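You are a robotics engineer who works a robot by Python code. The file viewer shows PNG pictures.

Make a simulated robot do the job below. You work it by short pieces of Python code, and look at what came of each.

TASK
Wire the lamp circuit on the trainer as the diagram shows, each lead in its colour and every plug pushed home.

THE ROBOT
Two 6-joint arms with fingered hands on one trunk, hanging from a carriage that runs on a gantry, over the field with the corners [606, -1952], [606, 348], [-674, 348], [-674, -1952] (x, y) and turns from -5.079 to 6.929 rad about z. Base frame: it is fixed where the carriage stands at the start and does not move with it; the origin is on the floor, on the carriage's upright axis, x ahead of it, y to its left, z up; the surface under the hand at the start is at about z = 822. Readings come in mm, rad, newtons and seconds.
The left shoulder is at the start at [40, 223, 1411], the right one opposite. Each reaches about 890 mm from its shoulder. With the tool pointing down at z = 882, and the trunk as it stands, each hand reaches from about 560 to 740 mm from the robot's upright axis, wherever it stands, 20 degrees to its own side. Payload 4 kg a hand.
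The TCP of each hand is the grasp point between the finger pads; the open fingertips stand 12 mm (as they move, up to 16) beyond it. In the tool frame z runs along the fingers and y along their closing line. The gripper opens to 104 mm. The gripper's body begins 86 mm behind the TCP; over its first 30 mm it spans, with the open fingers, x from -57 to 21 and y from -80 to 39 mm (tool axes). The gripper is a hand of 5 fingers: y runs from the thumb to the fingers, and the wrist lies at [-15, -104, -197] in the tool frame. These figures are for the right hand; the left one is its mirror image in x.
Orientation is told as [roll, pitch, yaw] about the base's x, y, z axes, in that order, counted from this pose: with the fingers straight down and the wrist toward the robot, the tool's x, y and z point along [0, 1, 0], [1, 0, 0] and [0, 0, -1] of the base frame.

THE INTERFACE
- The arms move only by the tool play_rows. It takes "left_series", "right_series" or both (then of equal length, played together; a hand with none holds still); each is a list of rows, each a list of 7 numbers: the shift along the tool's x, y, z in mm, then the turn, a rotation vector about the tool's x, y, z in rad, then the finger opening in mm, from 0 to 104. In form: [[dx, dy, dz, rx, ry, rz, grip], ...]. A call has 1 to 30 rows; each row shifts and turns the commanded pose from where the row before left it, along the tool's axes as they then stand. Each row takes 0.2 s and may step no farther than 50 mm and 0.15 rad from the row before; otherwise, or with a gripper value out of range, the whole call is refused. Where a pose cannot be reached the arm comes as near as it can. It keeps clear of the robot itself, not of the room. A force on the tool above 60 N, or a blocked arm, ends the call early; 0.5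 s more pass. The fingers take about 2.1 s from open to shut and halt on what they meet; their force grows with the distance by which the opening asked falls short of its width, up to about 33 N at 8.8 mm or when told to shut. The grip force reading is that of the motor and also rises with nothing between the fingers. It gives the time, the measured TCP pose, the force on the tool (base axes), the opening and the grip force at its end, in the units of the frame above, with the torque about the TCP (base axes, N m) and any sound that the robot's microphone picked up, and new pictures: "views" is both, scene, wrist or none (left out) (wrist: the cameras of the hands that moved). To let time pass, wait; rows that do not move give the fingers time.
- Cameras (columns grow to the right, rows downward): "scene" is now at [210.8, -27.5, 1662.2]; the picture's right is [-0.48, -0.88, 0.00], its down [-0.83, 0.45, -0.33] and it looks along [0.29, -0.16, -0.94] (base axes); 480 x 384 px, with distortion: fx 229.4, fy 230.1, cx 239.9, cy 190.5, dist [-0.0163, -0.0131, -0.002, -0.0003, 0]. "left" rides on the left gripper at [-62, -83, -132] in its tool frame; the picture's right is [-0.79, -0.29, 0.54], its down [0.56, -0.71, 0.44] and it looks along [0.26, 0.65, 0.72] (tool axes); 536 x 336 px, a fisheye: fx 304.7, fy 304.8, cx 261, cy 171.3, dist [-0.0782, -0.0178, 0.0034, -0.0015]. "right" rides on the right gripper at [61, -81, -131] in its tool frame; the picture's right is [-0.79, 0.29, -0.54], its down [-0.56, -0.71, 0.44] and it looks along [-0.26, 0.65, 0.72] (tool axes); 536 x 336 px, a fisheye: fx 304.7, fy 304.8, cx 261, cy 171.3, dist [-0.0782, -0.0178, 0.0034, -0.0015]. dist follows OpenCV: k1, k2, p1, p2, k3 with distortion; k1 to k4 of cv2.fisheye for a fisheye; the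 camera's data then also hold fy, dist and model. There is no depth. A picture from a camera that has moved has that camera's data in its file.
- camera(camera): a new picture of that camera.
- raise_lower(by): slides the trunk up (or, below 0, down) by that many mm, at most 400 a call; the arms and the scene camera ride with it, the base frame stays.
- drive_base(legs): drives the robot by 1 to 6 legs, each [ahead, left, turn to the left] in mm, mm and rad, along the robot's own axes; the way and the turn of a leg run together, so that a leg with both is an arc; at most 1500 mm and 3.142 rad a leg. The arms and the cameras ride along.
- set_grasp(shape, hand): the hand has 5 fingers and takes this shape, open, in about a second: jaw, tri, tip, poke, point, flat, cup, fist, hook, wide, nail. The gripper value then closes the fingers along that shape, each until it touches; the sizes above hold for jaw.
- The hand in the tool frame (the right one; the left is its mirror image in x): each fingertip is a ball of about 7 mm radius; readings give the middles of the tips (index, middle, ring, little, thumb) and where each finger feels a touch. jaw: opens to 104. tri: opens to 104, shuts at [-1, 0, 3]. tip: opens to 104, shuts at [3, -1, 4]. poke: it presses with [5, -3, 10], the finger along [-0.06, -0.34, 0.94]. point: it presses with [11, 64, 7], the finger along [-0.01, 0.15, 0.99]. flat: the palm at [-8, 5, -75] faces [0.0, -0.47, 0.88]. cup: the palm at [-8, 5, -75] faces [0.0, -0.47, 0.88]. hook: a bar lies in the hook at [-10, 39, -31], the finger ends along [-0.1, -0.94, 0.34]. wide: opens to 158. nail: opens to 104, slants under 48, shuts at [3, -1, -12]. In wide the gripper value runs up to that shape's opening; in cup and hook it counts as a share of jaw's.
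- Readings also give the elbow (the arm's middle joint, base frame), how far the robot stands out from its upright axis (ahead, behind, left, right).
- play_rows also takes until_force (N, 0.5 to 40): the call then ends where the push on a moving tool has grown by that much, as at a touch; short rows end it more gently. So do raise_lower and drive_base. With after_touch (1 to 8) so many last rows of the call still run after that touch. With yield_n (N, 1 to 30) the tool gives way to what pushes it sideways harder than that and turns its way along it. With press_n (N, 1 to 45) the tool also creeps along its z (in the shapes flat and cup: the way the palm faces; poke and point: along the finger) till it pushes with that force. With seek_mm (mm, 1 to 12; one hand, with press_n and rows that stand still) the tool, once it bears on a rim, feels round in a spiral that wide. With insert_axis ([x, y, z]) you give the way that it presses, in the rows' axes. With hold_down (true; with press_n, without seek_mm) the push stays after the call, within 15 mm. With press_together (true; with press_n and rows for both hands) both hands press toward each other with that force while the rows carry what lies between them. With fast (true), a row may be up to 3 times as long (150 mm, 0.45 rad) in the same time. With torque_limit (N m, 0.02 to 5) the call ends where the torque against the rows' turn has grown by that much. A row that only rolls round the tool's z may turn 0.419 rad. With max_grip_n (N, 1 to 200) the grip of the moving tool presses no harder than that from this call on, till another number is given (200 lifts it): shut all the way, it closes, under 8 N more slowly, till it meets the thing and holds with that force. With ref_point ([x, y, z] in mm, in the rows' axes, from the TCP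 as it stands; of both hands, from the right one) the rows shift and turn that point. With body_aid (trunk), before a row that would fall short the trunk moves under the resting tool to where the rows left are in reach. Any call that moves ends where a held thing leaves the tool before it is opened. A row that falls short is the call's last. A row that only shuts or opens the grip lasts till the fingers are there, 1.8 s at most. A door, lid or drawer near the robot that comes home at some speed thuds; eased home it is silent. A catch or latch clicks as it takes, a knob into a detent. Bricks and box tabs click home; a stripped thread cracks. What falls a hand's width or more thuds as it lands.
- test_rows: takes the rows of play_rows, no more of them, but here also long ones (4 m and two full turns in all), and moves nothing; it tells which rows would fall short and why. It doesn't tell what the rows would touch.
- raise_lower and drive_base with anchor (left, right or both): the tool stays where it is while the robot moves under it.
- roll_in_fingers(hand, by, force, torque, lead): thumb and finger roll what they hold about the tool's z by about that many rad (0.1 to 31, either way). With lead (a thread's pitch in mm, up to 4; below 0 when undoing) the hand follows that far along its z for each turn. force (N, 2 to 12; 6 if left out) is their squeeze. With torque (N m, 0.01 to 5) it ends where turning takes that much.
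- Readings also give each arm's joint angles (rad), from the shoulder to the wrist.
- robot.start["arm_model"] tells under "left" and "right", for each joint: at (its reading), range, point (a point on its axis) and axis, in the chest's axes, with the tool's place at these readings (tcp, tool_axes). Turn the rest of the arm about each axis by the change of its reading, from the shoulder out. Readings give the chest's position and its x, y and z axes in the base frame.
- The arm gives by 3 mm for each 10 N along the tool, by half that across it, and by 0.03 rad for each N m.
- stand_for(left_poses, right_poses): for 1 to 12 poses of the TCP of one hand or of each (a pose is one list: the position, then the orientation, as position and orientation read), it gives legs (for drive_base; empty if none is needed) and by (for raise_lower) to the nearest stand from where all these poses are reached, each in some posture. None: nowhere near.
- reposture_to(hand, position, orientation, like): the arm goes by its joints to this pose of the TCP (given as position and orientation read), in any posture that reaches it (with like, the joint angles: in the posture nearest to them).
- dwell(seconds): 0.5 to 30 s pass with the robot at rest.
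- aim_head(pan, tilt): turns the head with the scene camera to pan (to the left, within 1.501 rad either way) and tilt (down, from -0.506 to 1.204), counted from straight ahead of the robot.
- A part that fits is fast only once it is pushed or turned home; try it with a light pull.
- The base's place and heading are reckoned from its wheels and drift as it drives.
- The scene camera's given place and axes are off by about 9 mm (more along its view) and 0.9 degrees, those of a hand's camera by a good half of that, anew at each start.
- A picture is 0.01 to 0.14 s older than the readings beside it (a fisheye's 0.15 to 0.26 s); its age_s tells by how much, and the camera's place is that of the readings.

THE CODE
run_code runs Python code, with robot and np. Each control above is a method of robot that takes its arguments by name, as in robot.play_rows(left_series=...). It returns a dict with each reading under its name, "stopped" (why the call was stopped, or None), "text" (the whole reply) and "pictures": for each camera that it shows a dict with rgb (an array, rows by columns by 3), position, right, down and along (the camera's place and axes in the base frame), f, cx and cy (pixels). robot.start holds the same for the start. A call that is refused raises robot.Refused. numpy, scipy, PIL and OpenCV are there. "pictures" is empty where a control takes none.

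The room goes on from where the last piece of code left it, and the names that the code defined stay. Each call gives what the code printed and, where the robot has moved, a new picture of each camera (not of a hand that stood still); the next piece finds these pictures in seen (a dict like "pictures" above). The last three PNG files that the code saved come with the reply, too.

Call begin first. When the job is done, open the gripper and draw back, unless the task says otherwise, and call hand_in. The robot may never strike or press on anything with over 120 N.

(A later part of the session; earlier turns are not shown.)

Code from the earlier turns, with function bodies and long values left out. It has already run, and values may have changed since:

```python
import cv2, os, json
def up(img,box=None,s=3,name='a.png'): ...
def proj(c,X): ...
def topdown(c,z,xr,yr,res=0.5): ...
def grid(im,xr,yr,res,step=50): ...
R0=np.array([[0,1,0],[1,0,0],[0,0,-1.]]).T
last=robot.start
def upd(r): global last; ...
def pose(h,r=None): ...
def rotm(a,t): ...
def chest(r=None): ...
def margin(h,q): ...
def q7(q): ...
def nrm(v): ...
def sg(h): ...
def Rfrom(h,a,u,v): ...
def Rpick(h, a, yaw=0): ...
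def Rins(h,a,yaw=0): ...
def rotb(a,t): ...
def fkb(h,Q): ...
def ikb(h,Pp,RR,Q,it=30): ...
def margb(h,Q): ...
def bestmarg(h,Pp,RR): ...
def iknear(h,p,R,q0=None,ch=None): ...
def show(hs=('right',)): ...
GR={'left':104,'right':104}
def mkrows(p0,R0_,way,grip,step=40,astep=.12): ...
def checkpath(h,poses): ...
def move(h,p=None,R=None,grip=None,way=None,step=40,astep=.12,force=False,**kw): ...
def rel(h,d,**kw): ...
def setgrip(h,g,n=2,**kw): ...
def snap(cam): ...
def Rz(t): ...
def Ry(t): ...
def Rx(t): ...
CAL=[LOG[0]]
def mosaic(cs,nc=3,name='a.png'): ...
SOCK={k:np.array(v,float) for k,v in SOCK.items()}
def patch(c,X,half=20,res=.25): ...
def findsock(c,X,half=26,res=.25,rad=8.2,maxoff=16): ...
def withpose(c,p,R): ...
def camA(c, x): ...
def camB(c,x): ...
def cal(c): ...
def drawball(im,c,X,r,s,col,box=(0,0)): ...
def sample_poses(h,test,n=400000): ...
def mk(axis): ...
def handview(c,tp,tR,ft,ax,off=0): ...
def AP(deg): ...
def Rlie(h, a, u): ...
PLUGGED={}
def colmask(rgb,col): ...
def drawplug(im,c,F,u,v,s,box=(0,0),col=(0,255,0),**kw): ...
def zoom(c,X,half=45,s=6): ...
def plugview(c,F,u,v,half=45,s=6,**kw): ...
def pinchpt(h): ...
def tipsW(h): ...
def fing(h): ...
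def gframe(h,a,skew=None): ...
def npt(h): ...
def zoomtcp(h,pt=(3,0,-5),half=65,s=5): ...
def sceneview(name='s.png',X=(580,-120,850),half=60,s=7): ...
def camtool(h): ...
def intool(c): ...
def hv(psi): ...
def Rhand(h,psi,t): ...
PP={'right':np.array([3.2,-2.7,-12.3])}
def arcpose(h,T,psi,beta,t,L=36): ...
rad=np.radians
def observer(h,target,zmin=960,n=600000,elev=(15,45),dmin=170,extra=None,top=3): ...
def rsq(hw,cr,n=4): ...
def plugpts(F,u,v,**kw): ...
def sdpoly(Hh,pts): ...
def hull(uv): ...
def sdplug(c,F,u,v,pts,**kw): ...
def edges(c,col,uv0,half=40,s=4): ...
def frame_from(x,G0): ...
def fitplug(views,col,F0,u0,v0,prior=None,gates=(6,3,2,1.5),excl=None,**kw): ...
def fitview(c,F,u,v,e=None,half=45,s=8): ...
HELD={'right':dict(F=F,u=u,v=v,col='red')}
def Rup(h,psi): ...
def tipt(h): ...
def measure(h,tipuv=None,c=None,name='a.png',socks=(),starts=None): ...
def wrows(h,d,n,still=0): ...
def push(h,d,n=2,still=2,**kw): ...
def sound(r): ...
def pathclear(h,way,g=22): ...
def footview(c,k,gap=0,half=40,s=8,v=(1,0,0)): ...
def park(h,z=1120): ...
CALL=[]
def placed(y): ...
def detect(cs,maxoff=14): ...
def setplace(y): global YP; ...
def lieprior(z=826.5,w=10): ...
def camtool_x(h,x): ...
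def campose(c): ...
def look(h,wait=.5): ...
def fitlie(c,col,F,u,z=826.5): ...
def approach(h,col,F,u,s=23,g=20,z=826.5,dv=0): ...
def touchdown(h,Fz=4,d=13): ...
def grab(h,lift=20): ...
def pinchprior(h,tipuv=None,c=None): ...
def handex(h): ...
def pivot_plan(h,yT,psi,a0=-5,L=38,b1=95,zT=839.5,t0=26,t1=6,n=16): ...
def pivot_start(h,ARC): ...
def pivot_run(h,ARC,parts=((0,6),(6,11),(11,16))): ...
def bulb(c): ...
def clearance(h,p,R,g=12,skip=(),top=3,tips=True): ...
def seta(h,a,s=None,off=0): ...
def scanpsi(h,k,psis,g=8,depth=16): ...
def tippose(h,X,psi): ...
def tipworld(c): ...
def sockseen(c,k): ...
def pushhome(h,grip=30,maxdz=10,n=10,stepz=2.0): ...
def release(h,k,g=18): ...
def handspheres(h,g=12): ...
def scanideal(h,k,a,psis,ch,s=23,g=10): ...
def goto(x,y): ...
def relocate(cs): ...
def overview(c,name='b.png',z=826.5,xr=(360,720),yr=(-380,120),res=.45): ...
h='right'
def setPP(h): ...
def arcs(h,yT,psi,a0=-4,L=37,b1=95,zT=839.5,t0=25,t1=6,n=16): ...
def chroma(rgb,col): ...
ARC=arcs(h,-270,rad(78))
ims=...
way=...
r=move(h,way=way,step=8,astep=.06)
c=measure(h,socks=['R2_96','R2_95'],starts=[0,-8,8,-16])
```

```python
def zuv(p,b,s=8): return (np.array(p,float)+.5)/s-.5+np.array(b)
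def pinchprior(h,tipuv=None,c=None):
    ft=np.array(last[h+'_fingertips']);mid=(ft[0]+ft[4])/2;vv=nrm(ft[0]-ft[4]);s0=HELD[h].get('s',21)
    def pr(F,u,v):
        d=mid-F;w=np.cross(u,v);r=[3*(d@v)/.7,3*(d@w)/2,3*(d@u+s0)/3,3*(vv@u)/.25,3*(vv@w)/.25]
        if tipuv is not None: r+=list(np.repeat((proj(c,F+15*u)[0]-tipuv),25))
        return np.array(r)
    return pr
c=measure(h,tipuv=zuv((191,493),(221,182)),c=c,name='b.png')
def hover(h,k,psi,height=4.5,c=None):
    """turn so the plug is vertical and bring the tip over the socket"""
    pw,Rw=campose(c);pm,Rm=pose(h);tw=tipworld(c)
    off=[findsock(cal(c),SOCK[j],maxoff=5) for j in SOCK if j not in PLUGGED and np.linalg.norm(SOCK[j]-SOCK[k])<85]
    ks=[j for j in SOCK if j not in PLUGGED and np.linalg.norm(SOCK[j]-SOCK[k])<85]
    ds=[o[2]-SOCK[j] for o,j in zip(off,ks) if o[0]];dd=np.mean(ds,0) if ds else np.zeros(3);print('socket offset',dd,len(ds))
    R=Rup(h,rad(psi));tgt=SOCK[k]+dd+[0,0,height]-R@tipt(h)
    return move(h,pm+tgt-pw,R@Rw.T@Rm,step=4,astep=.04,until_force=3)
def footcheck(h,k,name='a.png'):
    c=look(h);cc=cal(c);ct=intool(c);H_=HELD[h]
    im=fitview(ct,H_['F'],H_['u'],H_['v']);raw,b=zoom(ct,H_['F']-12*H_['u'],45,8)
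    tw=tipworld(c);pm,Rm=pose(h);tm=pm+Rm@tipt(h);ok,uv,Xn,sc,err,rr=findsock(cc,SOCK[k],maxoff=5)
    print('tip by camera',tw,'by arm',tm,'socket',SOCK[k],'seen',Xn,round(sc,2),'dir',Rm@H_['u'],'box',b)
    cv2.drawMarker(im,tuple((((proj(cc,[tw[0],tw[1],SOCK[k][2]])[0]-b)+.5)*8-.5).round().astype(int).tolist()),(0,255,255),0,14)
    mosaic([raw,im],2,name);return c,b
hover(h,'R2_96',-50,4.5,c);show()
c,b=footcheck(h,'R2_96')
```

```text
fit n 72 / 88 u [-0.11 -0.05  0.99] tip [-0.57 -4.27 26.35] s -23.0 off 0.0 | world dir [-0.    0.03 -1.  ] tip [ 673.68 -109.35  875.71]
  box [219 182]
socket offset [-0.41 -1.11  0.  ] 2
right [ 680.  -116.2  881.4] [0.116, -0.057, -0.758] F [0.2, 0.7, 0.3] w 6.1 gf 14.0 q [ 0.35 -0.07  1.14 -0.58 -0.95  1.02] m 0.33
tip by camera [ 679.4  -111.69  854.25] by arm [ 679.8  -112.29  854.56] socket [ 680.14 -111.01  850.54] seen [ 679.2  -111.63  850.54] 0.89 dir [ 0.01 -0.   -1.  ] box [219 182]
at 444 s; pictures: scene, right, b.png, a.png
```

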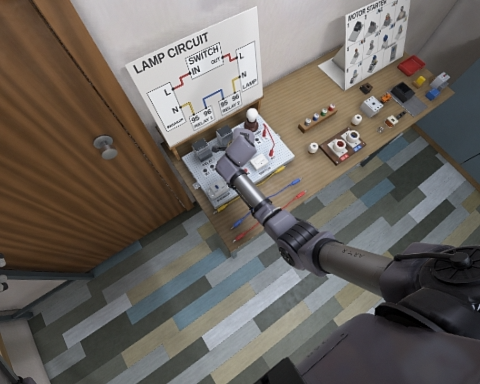

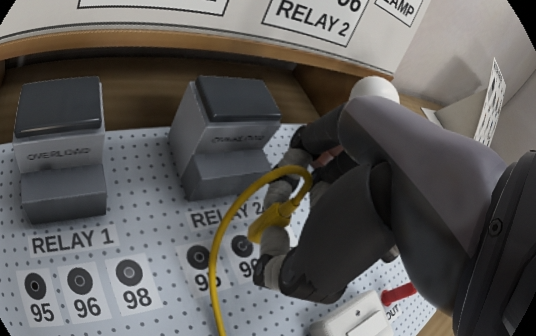

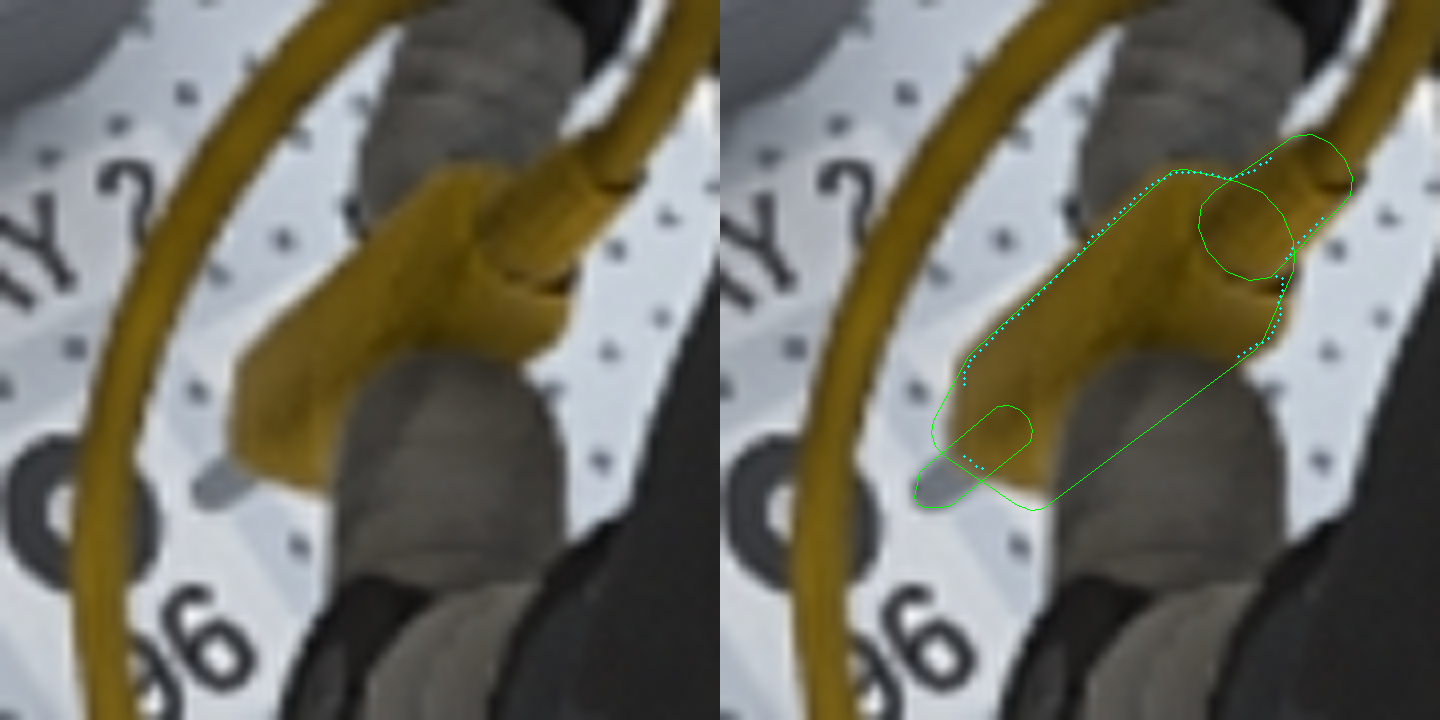

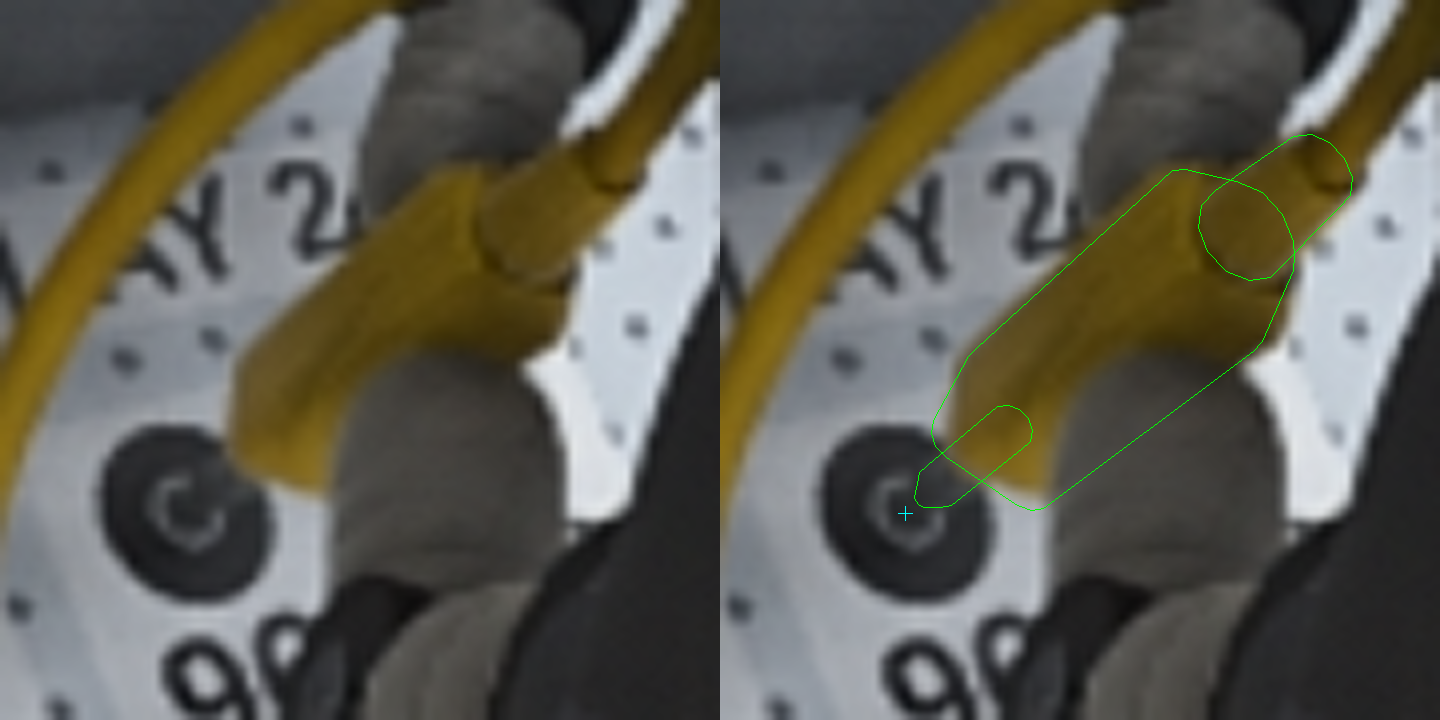

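```python
def spin(h,deg):
    pm,Rm=pose(h);tw=pm+Rm@tipt(h);R=Rz(rad(deg))@Rm;return move(h,tw-R@tipt(h),R,step=4,astep=.05)
def Rup(h,psi):
    H_=HELD[h];ft=np.array(last[h+'_fingertips']);u=H_['u'];v=ft[0]-ft[4];v=nrm(v-u*(u@v));Gt=np.array([u,v,np.cross(u,v)]).T
    uw=np.array([0,0,-1.]);vw=hv(psi);return np.array([uw,vw,np.cross(uw,vw)]).T@Gt.T
pm,Rm=pose(h);print(clearance(h,pm+[0,0,-22],Rm,18,skip=('board',)))
spin(h,-12);pm,Rm=pose(h);print(clearance(h,pm+[0,0,-22],Rm,18,skip=('board',)));show()
c,b=footcheck(h,'R2_96')
```

```text
[(3.3, 'r2a', 3), (10.5, 'r2b', 7), (37.7, 'switch', 42)]
[(6.2, 'r2a', 3), (16.6, 'r2b', 7), (33.1, 'switch', 42)]
right [ 680.9 -115.3  879.8] [0.11, -0.059, -0.965] F [0.0, 0.6, -0.5] w 6.1 gf 14.1 q [ 0.39 -0.1   1.04 -0.73 -1.04  1.28] m 0.3
tip by camera [ 681.05 -112.98  853.96] by arm [ 681.57 -111.74  853.54] socket [ 680.14 -111.01  850.54] seen [ 680.67 -112.65  850.54] 0.66 dir [ 0.   -0.01 -1.  ] box [219 182]
at 446 s; pictures: scene, right, a.png
```

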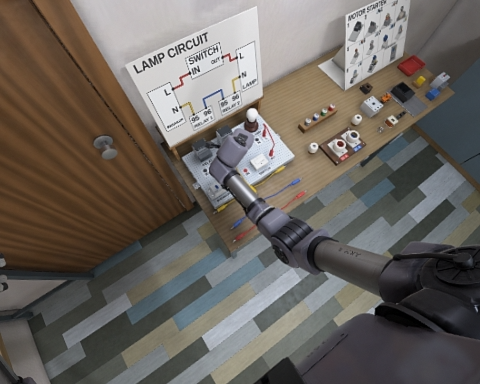

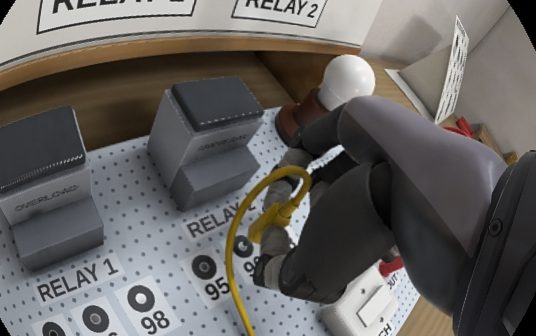

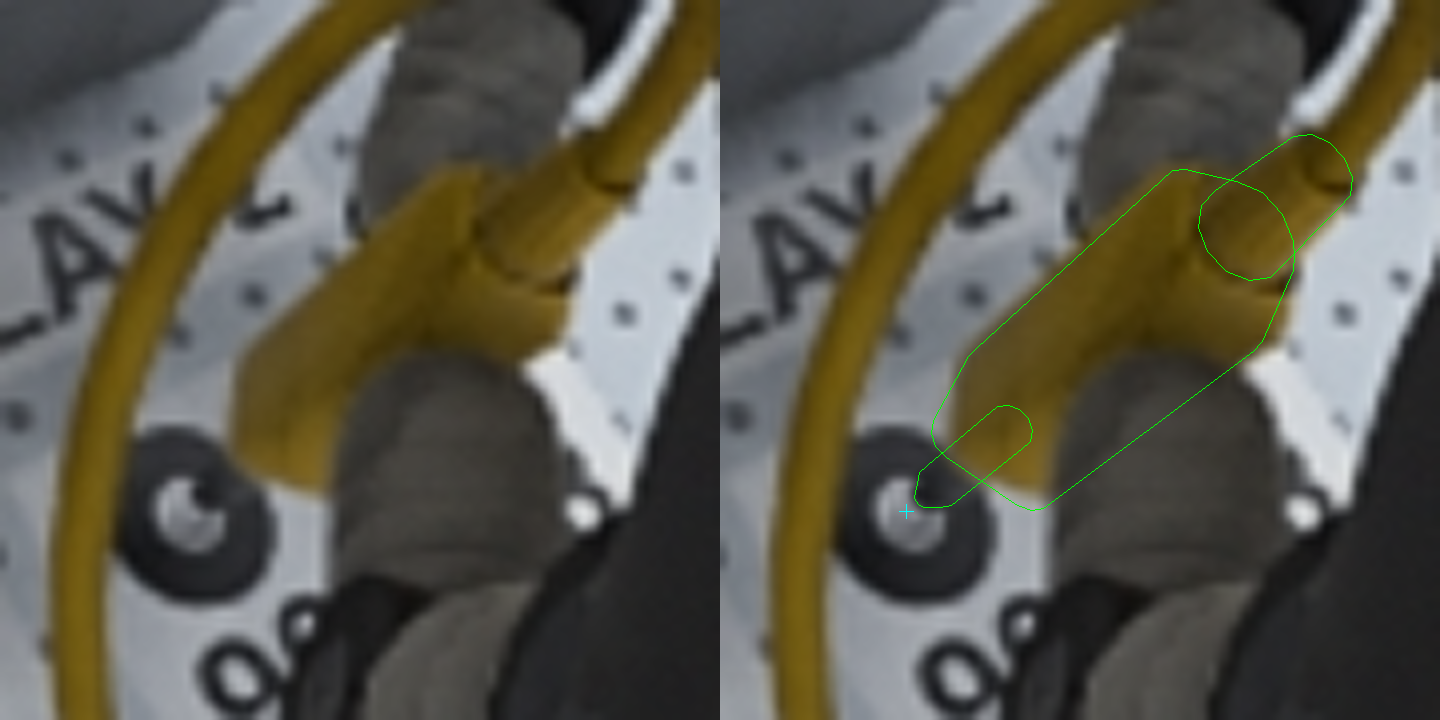

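```python
def lower(h,d=17,F=6):
    z0=pose(h)[0][2];r=push(h,[0,0,-d],n=int(d),still=0,until_force=F);show([h]);fing(h);w=z0-pose(h)[0][2];print('went',round(w,1));return w
w=lower(h,16)
ims=[zoomtcp(h,pt=(0,0,5),half=45,s=4)]
if w>10:
    sn,i2=pushhome(h);ims+=i2
mosaic(ims,3)
```

```text
right [ 681.1 -115.4  866.2] [0.11, -0.059, -0.965] F [-1.0, 0.8, 3.2] w 7.1 gf 14.4 q [ 0.4  -0.1   0.98 -0.75 -1.    1.32] m 0.3
  tips [  7.6   8.6 -12. ] [  0.1 -13.2 -12.6] touch [[5.0, 4.1, -10.2], None, None, None, [2.2, -8.0, -9.5]]
went 13.8
right [ 681.1 -115.3  866.4] [0.111, -0.059, -0.965] F [-2.2, 0.4, 4.2] w 5.3 gf 29.9 q [ 0.4  -0.1   0.98 -0.75 -1.    1.32] m 0.3
  tips [  7.3   9.4 -12.3] [ -0.2 -11.8 -12.6] touch [[4.3, 5.3, -8.4], None, None, None, [3.5, -7.8, -7.0]]
0.2 [-1.8, 0.6, 6.01] 5.3 29.9 []
  tips [  7.3   9.4 -12.3] [ -0.2 -11.8 -12.6] touch [[4.2, 5.5, -9.5], None, None, None, [2.5, -7.5, -8.0]]
0.6 [-2.81, 0.22, 8.27] 5.3 29.9 []
  tips [  7.3   9.4 -12.3] [ -0.2 -11.8 -12.6] touch [[4.1, 4.4, -8.3], None, None, None, [3.5, -8.3, -7.7]]
2.4 [-5.02, 1.17, 12.83] 5.7 29.6 []
  tips [  7.3   9.4 -12.3] [  0.1 -11.7 -13.8] touch [[3.7, 4.6, -9.0], None, None, None, [3.3, -8.2, -7.5]]
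2.7 [-3.46, 1.67, 13.54] 6.0 30.2 []
  tips [  7.3   9.4 -12.3] [  0.1 -11.7 -13.8] touch [[3.7, 5.1, -8.9], None, None, None, [2.9, -6.8, -6.8]]
7.5 [-0.49, 0.31, 8.89] 5.4 29.9 ['heard: snap']
  tips [  7.3   9.4 -12.3] [  0.2 -11.9 -12.9] touch [[4.0, 5.0, -9.4], None, None, None, [2.4, -7.4, -8.8]]
at 455 s; pictures: scene, right, a.png
```

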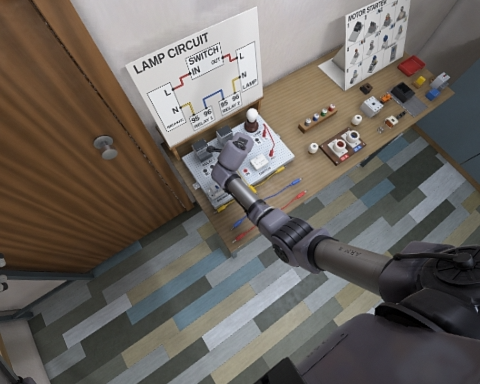

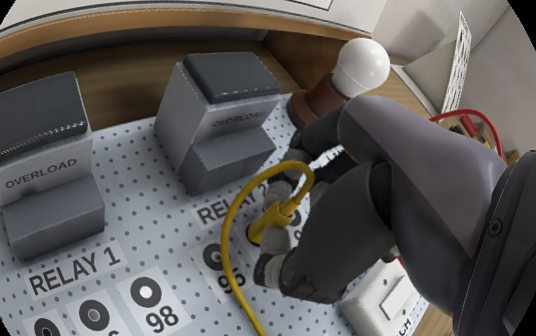

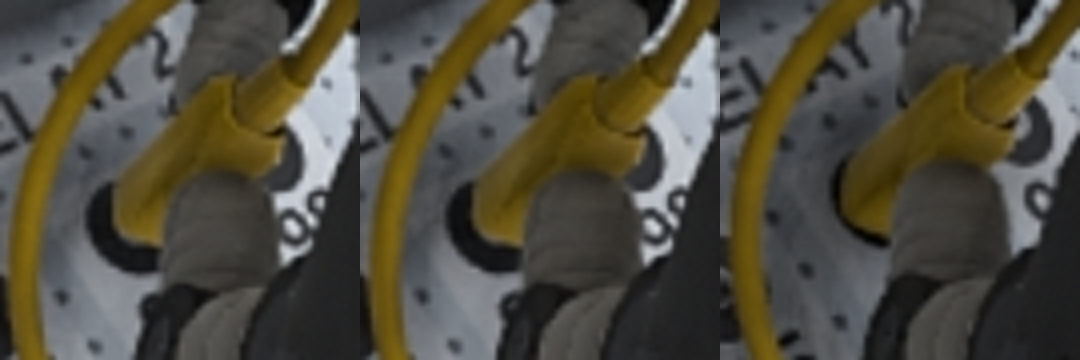

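```python
def withdraw(h,side=22,up_=120,g=18):
    p,R=pose(h);s=nrm((R@np.array([-sg(h),0,0]))*[1,1,0])
    way=[(p+[0,0,26],R),(p+side*s+[0,0,55],R),(p+side*s+[0,0,up_],R)]
    print(pathclear(h,way,g));r=move(h,way=way,step=6,until_force=3);show([h]);return r
release(h,'R2_96');withdraw(h);PLUGGED['R2_96']=1
c=look(h);up(c['rgb'],None,1.5,'a.png')
move(h,[560,-190,1030],Rz(rad(-10))@R0);c1=look(h)
move(h,[500,-200,990],Rz(rad(25))@R0);c2=look(h)
overview(c2);sceneview()
```

```text
right [ 679.7 -115.   859.2] [0.114, -0.062, -0.967] F [0.7, 0.2, 3.5] w 5.0 gf 29.8 q [ 0.4  -0.1   0.96 -0.76 -0.98  1.34] m 0.3
right [ 678.9 -115.3  856.7] [0.111, -0.06, -0.966] F [0.4, -0.2, 0.3] w 19.1 gf 0.0 q [ 0.39 -0.1   0.96 -0.76 -0.98  1.34] m 0.3
  tips [  7.1  16.4 -11.9] [  0.1 -17.2 -12.8] touch None
((10.0, 'r2a', 3), (0.2900720150299853, np.float64(0.0001210683078510512), np.float64(0.05164566652134672)))
right [ 662.4 -126.8  978.5] [0.111, -0.06, -0.966] F [-0.3, 0.5, 0.9] w 18.9 gf 0.1 q [ 0.35 -0.12  1.44 -0.65 -1.31  1.03] m 0.29
at 468 s; pictures: scene, right, a.png, b.png, s.png
```

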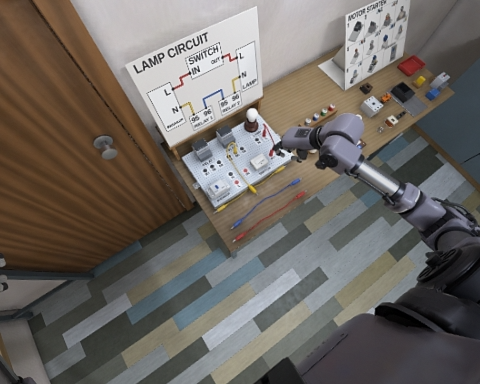

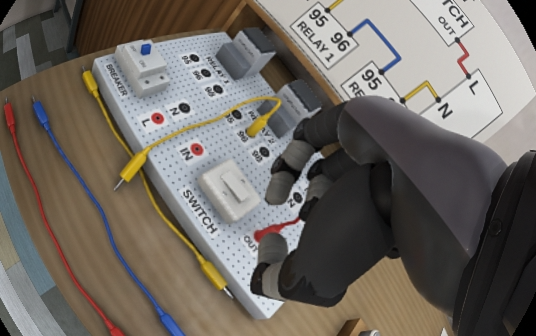

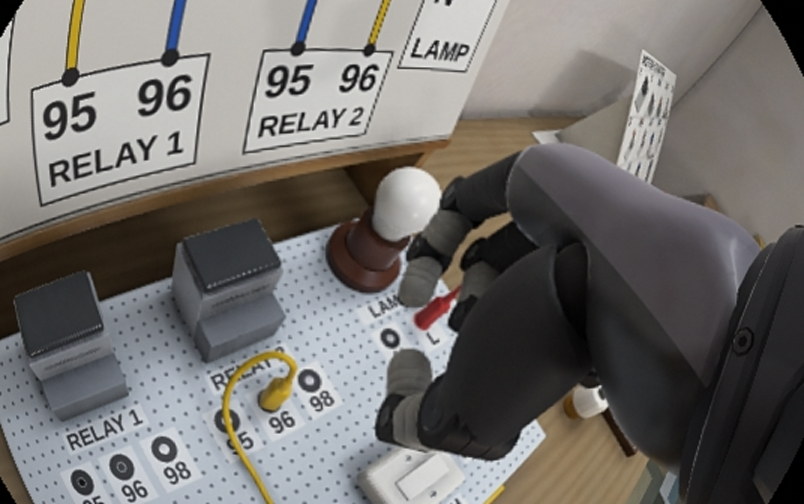

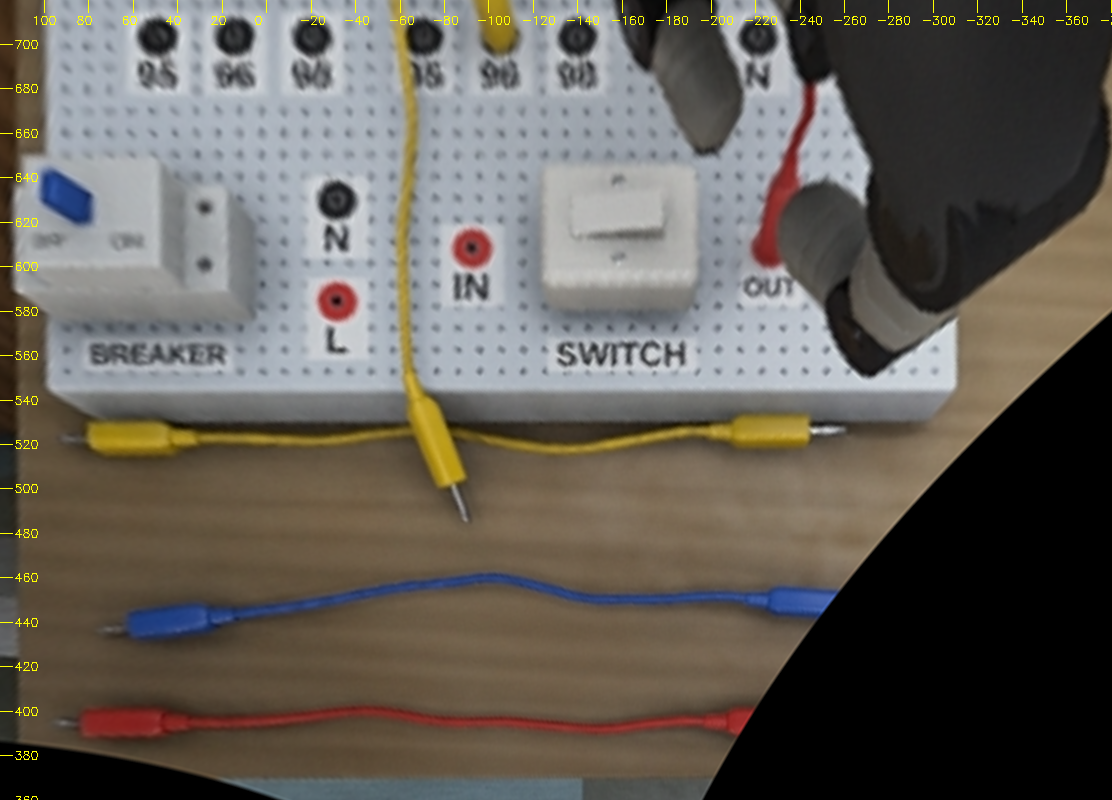

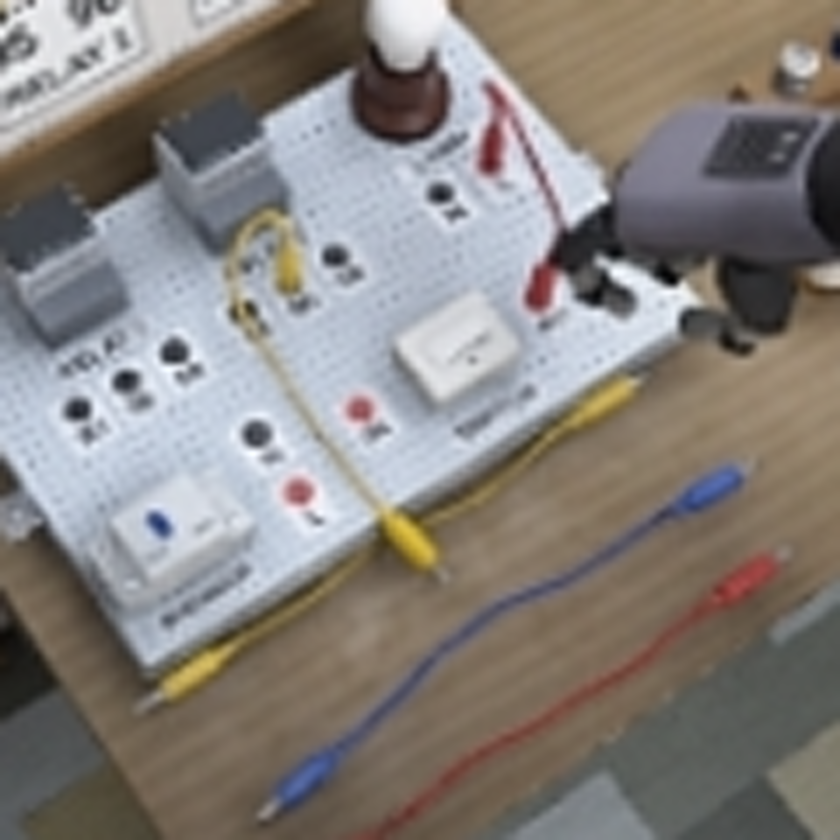

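```python
move(h,[530,-110,940],Rz(rad(-50))@R0);c3=look(h)
move(h,[520,-170,930],Rz(rad(10))@R0);c4=look(h)
vs=[cal(c) for c in [c2,c3,c4]]
u0=nrm([-.82,-.3,-.48]);v0=nrm(np.cross(u0,[0,0,1]))
F,u,v,Es,s_=fitplug(vs,'yellow',np.array([499,-84,831.]),u0,v0,gates=(10,6,3,2,1.5));print(F,u,v,s_.fun.std(),'tip',F+16*u,'rear',F-43*u)
mosaic([fitview(c,F,u,v,e,50,5) for c,e in zip(vs,Es)],3)
SKEW=(6.5,22,0)
scanideal('right','LN',85,range(-105,110,15),chest())
```

```text
[503.2  -85.68 831.58] [-0.81 -0.24 -0.53] [ 0.27  0.64 -0.72] 0.6198029323457616 tip [490.16 -89.59 823.17] rear [538.25 -75.17 854.17]
right LN 85 -105 m 0.43 e 28 [(-3.5, 'diag', 73), (0.8, 'plug_LL', 5), (22.9, 'plug_OUT', 82)]
right LN 85 -90 m 0.43 e 6 [(-7.2, 'plug_LL', 5), (13.0, 'diag', 73), (21.8, 'plug_OUT', 82)]
right LN 85 -75 m 0.44 e 0 [(-8.2, 'plug_LL', 6), (27.0, 'plug_OUT', 42), (28.0, 'lampbase', 1)]
right LN 85 -60 m 0.46 e 0 [(-3.8, 'plug_LL', 74), (22.8, 'lampbase', 3), (25.5, 'bulb', 10)]
right LN 85 -45 m 0.49 e 0 [(-9.0, 'plug_LL', 74), (15.6, 'bulb', 10), (16.6, 'lampbase', 3)]
right LN 85 -30 m 0.53 e 0 [(-4.9, 'plug_LL', 35), (6.6, 'bulb', 10), (7.8, 'lampneck', 7)]
right LN 85 -15 m 0.57 e 0 [(-8.2, 'plug_LL', 34), (-0.5, 'lampneck', 7), (0.1, 'bulb', 10)]
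right LN 85 0 m 0.62 e 0 [(-7.3, 'plug_LL', 34), (-2.7, 'lampneck', 7), (-1.7, 'bulb', 10)]
right LN 85 15 m 0.67 e 0 [(-6.2, 'plug_LL', 33), (0.9, 'bulb', 77), (2.4, 'lampneck', 7)]
right LN 85 30 m 0.72 e 0 [(-2.7, 'bulb', 77), (1.2, 'plug_LL', 37), (2.6, 'lampneck', 76)]
right LN 85 45 m 0.68 e 0 [(-9.8, 'bulb', 51), (-4.0, 'lampneck', 79), (8.1, 'plug_LL', 37)]
right LN 85 60 m 0.07 e 10 [(-19.3, 'bulb', 85), (-9.0, 'lampneck', 44), (8.3, 'plug_LL', 14)]
right LN 85 75 m 0.50 e 44 [(-16.1, 'bulb', 85), (-9.0, 'lampneck', 43), (0.8, 'plug_LL', 15)]
right LN 85 90 m 0.50 e 64 [(-8.2, 'plug_LL', 15), (-7.8, 'lampneck', 42), (-6.4, 'bulb', 52)]
right LN 85 105 m 0.38 e 81 [(-9.7, 'plug_LL', 17), (-8.2, 'bulb', 47), (-4.5, 'lampneck', 47)]
at 474 s; pictures: scene, right, a.png
```

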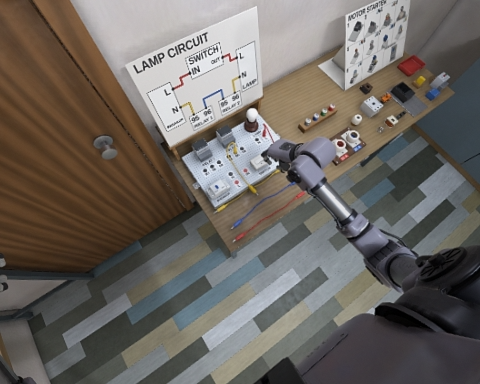

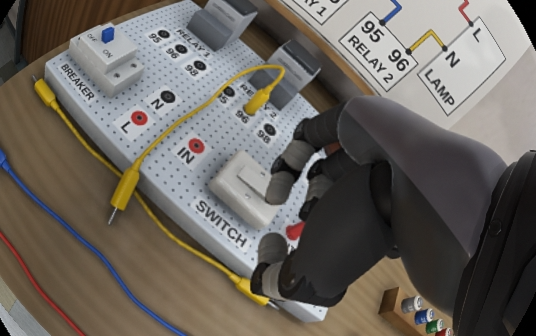

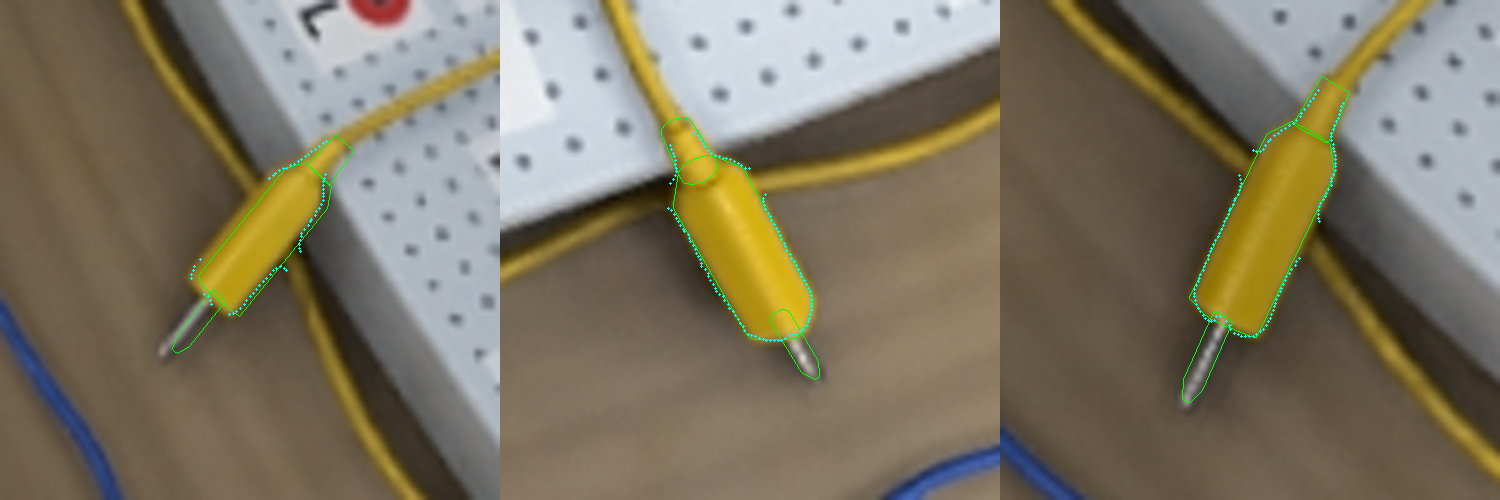

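```python
LP=dict(F=F.copy(),u=u.copy())
def Rlean(h,u,a,roll,dyaw=0):
    u=Rz(rad(dyaw))@nrm(u);v=nrm(sg(h)*np.cross([0,0,1],u));v=rotm(u,rad(roll)*sg(h))@v
    return Rfrom(h,rad(a),u,v)
res=[]
for s in [17,20]:
  for a in [10,20,32]:
    for roll in [-30,-15,0,15,30]:
      for dy in [0,-12]:
        R=Rlean('left',u,a,roll,dy);p=F-s*u-R@npt('left')
        cl=clearance('left',p,R,20)
        ms=[]
        for b in [(100,-520),(150,-620)]:
            q,e=iknear('left',p,R,np.array([0,.2,1.3,-.4,-1.5,2]),(np.array([*b,1408.]),np.eye(3)));ms.append(round(margin('left',q),2) if e<1 else -1)
        res.append((cl[0],s,a,roll,dy,ms,round((R@gframe('left',0)[:,1])[2],2)))
for r_ in sorted(res,reverse=True)[:22]: print(r_)
```

```text
((5.9, 'board', 15), 17, 10, -15, -12, [0.66, 0.84], np.float64(-0.22))
((4.3, 'table', 3), 20, 20, -30, -12, [0.58, 0.73], np.float64(-0.43))
((4.3, 'board', 13), 20, 20, -30, 0, [0.53, 0.69], np.float64(-0.43))
((4.1, 'board', 14), 20, 10, -15, -12, [0.66, 0.84], np.float64(-0.22))
((4.0, 'table', 0), 17, 32, -30, 0, [0.38, 0.49], np.float64(-0.43))
((4.0, 'table', 0), 17, 32, -30, -12, [0.42, 0.54], np.float64(-0.43))
((3.9, 'board', 15), 17, 20, -15, -12, [0.55, 0.66], np.float64(-0.22))
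((3.3, 'board', 13), 20, 32, -30, 0, [0.37, 0.49], np.float64(-0.43))
((3.0, 'table', 3), 20, 10, -30, 0, [0.71, 0.88], np.float64(-0.43))
((3.0, 'table', 3), 20, 10, -30, -12, [0.75, 0.92], np.float64(-0.43))
((2.8, 'board', 7), 20, 32, -30, -12, [0.42, 0.53], np.float64(-0.43))
((2.7, 'table', 3), 17, 20, -30, 0, [0.54, 0.69], np.float64(-0.43))
((2.7, 'table', 3), 17, 20, -30, -12, [0.58, 0.74], np.float64(-0.43))
((2.7, 'board', 14), 20, 20, -15, -12, [0.54, 0.66], np.float64(-0.22))
((1.6, 'board', 15), 17, 32, -15, -12, [0.4, 0.49], np.float64(-0.22))
((1.4, 'table', 3), 17, 10, -30, 0, [0.71, 0.89], np.float64(-0.43))
((1.4, 'table', 3), 17, 10, -30, -12, [0.76, 0.92], np.float64(-0.43))
((0.5, 'board', 15), 20, 32, -15, -12, [0.4, 0.49], np.float64(-0.22))
((0.2, 'board', 14), 17, 10, -15, 0, [0.62, 0.74], np.float64(-0.22))
((-1.0, 'board', 14), 20, 10, -15, 0, [0.62, 0.73], np.float64(-0.22))
((-1.5, 'board', 15), 17, 20, -15, 0, [0.47, 0.57], np.float64(-0.22))
((-1.7, 'board', 15), 17, 10, 0, -12, [0.53, 0.76], np.float64(-0.0))
at 474 s; pictures: none, as the robot has not moved
```

```python
park('right');goto(110,-540);upd(robot.aim_head(pan=.6,tilt=1.2))
h='left';GR[h]=20
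cs=[]
for p,R in [([570,-50,1030],R0),([520,-20,960],Rz(rad(15))@R0),([510,-90,940],Rz(rad(65))@R0)]:
    print(pathclear(h,[(p,R)]));move(h,p,R);cs.append(look(h))
relocate(cs)
R=Rlean(h,LP['u'],18,-25,-6);p=LP['F']-19*LP['u']-R@npt(h)
print(pathclear(h,[(p+[-8,0,50],R)]));move(h,p+[-8,0,50],R,step=15);cs.append(look(h));show([h])
vs=[cal(c) for c in cs[1:]]
F,u,v,Es,s_=fitplug(vs,'yellow',LP['F']+YP[:3],LP['u'],nrm([.27,.64,-.72]-LP['u']*(LP['u']@[.27,.64,-.72])),gates=(8,5,3,2,1.5));print(F,u,v,s_.fun.std(),'tip',F+16*u,'rear',F-43*u)
mosaic([fitview(c,F,u,v,e,50,5) for c,e in zip(vs,Es)],3)
```

```text
base [108.0, -545.4, 1407.7] [1.0, 0.0047, 0.0]
((114.8, 'diag', 7), (0.4663689338109456, np.float64(0.00022429815159315573), np.float64(0.04214337486362174)))
((82.3, 'lever', 1), (0.5937878141900255, np.float64(0.0003705756691403381), np.float64(0.03844015606014706)))
((83.0, 'lever', 2), (0.5101290453030278, np.float64(0.0020158279176233193), np.float64(0.06371136598351146)))
place 23 [1.08 0.29 0.28] -1.8 0.44
((34.5, 'board', 0), (0.42952081324128266, np.float64(0.0001250780641900494), np.float64(0.0531070690539992)))
left [510.8 -84.4 878.5] [-0.147, 0.426, 1.83] F [0.1, 0.7, 0.4] w 19.7 gf 0.1 q [-0.05  0.45  1.67  0.2  -1.56  1.94] m 0.44
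[503.44 -85.74 832.35] [-0.82 -0.26 -0.51] [ 0.09  0.82 -0.56] 0.6484403376873293 tip [490.32 -89.87 824.19] rear [538.72 -74.63 854.29]
at 489 s; pictures: scene, right, left, a.png
```

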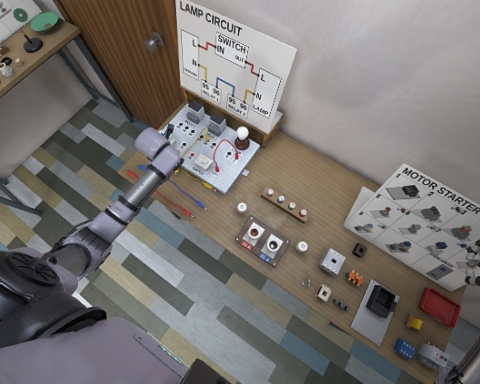

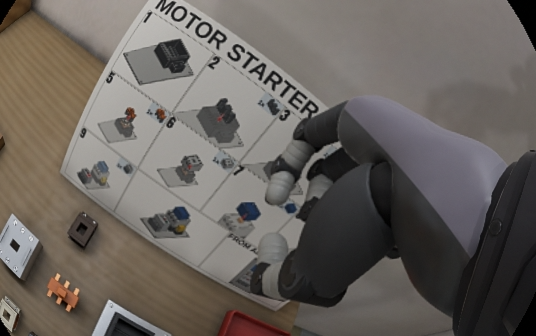

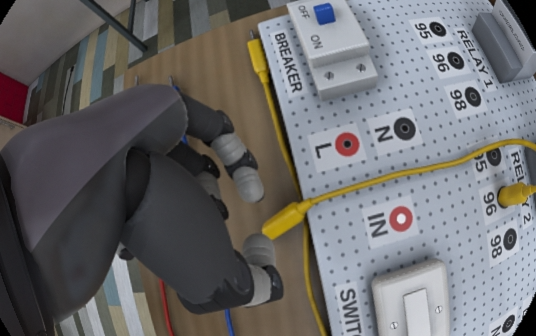

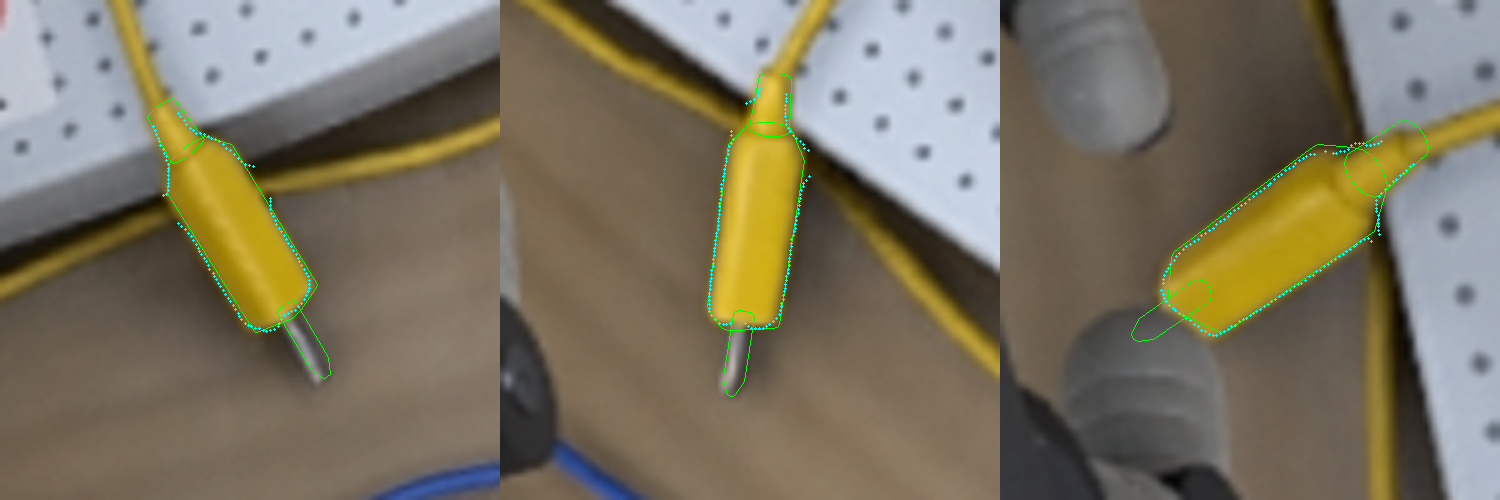

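```python
R=Rlean(h,u,18,-28,-5);G=F-19.5*u;p=G-R@npt(h)
pw,Rw=campose(cs[-1]);pm,Rm=pose(h);dp=pm-pw;print(dp)
way=[(p+dp+[-5,4,24],R),(p+dp,R)]
print(pathclear(h,way,20))
r=move(h,way=way[:1],step=8);c=look(h);ims=[fitview(cal(c),F,u,v,None,60,5)]
r=move(h,way=way[1:],step=2.5,until_force=2.5);show([h]);fing(h);print(tipsW(h),G)
c=look(h);im=fitview(cal(c),F,u,v,None,60,5);ims.append(im);mosaic(ims,2)
```

```text
[ 0.63  1.01 -0.96]
((4.2, 'table', 3), (0.47022796268373845, np.float64(9.259735042335499e-05), np.float64(0.035716755027396685)))
left [519.3 -86.3 829.9] [-0.131, 0.475, 1.83] F [0.5, -0.8, 0.8] w 19.7 gf 0.1 q [ 0.01  0.4   1.47  0.21 -1.42  1.88] m 0.59
  tips [ -6.3  17.  -11.9] [ -1.6 -18.3 -12.9] touch None
[[518.48 -64.91 833.35]
 [521.85 -96.31 849.83]] [519.44 -80.7  842.3 ]
at 494 s; pictures: scene, left, a.png
```

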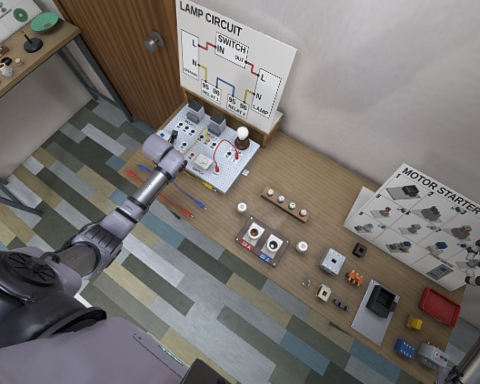

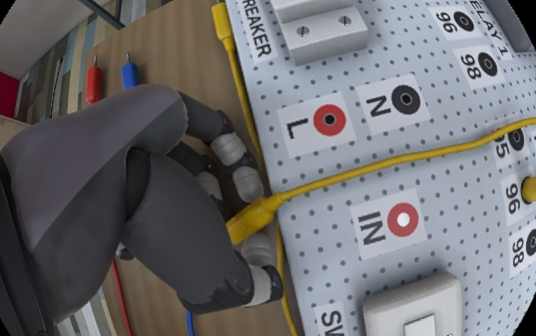

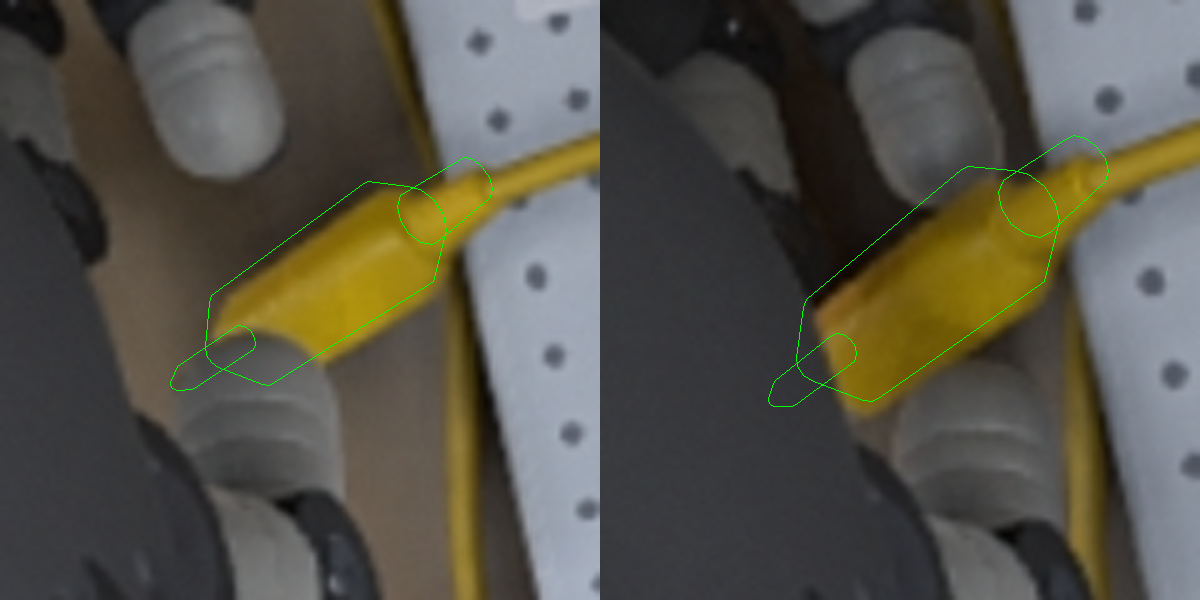

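```python
setgrip(h,0,5,max_grip_n=5);show([h]);fing(h);ims=[zoomtcp(h,pt=npt(h),half=50)]
setgrip(h,0,4,max_grip_n=8);show([h]);fing(h)
r=push(h,[-3,0,14],n=4);show([h]);fing(h);ims.append(zoomtcp(h,pt=npt(h),half=50))
mosaic(ims,2)
```

```text
left [519.3 -86.1 829.9] [-0.131, 0.475, 1.83] F [-0.6, 0.1, 0.1] w 8.1 gf 4.9 q [ 0.01  0.4   1.47  0.21 -1.42  1.88] m 0.59
  tips [ -7.7   9.3 -12.3] [  0.1 -14.4 -13. ] touch [[-5.0, 4.3, -12.6], None, None, None, [-1.7, -8.0, -12.4]]
left [519.3 -86.1 829.9] [-0.131, 0.475, 1.83] F [0.0, -0.8, -0.4] w 7.6 gf 8.3 q [ 0.01  0.4   1.47  0.21 -1.42  1.88] m 0.59
  tips [ -7.5   7.4 -12. ] [ -0.2 -13.1 -12.7] touch [[-5.1, 3.7, -13.7], None, None, None, [-2.2, -7.9, -11.7]]
left [515.2 -84.7 842.4] [-0.131, 0.475, 1.83] F [0.2, -0.5, -0.9] w 7.6 gf 7.3 q [-0.01  0.43  1.53  0.23 -1.46  1.9 ] m 0.55
  tips [ -7.5   7.4 -12. ] [ -0.2 -13.1 -12.7] touch [[-5.8, 4.0, -12.8], None, None, None, [-2.6, -8.4, -11.7]]
at 498 s; pictures: scene, left, a.png
```

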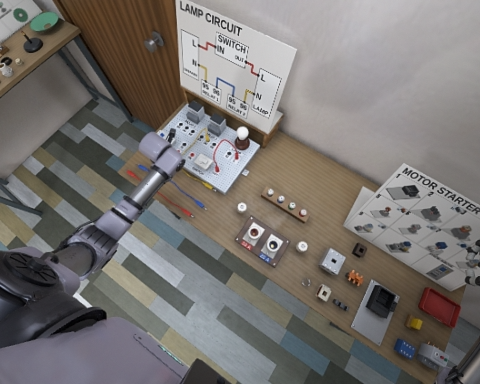

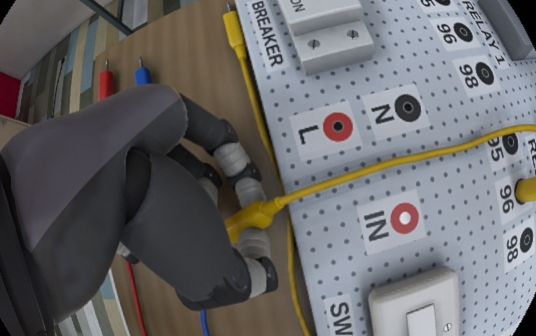

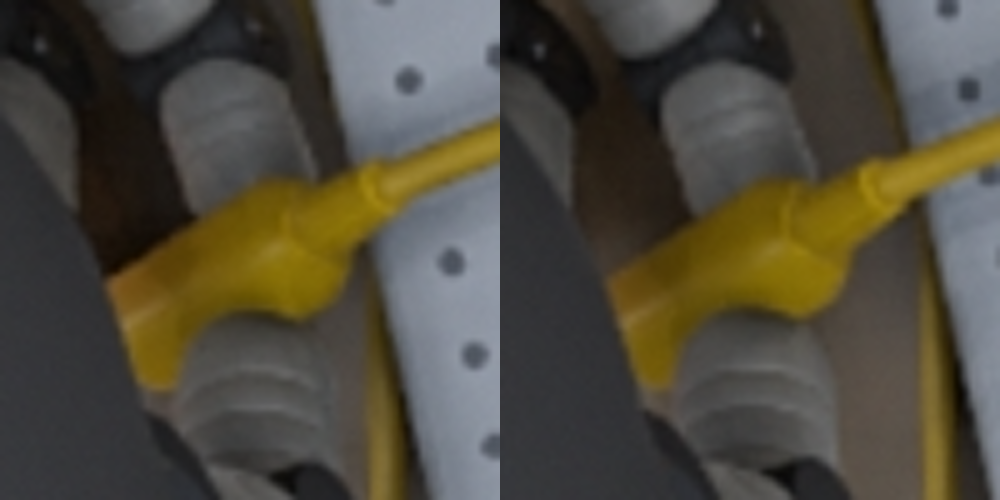

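```python
setgrip(h,0,4,max_grip_n=9);push(h,[0,0,30],n=5)
setPP(h);SKEW=(6.5,21,0);HELD[h]=dict(col='yellow',s=21);seta(h,18);c=measure(h)
def arcs2(h,T,psi,a0,L,b1=95,t0=18,t1=6,n=16):
    return [arcpose(h,np.array(T,float),psi,rad(b),rad(t),L) for b,t in zip(np.linspace(t0+a0,b1,n),np.linspace(t0,t1,n))]
for yT in [-150,-160,-170]:
    ARC=arcs2(h,[617,yT,856.5],rad(90),18,36)
    d={}
    for p,R in ARC:
        for cl in clearance(h,p,R,8,top=6): d[cl[1]]=min(d.get(cl[1],99),cl[0])
    print(yT,d,[(round(margin(h,q),2),round(e)) for q,e in [iknear(h,*ARC[i]) for i in (0,-1)]])
xr=(545,700);yr=(-240,-90)
mosaic([grid(topdown(cal(c_),z,xr,yr,.3),xr,yr,.3,10) for c_,z in [(CALL[3],851),(CALL[3],864),(CAL[3],851)]],3,'b.png')
print(cal(CALL[3])['position'],cal(CAL[3])['position'])
```

```text
PP [ -3.85  -2.85 -12.35]
fit n 87 / 90 u [0.88 0.29 0.38] tip [30.09  8.75  0.46] s -22.0 off 1.7 | world dir [-0.8  -0.18 -0.57] tip [486.   -89.3  864.82]
  box [197 180]
-150 {'rocker': 10.1, 'switch': 13.9, 'board': 18.8, 'plug_R2_96': 28.2, 'plug_OUT': 37.1, 'table': 48.3} [(0.43, 0), (0.42, 0)]
-160 {'rocker': 8.9, 'switch': 13.5, 'board': 18.8, 'plug_R2_96': 31.7, 'plug_OUT': 29.6, 'table': 48.3} [(0.42, 0), (0.42, 0)]
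-170 {'rocker': 8.9, 'switch': 13.5, 'board': 18.8, 'plug_OUT': 23.1, 'plug_R2_96': 36.8, 'plug_LL': 45.2, 'table': 63.1} [(0.4, 0), (0.4, 0)]
[ 527.76  -29.67 1101.  ] [ 509.61 -175.74 1098.94]
at 501 s; pictures: scene, left, a.png, b.png
```

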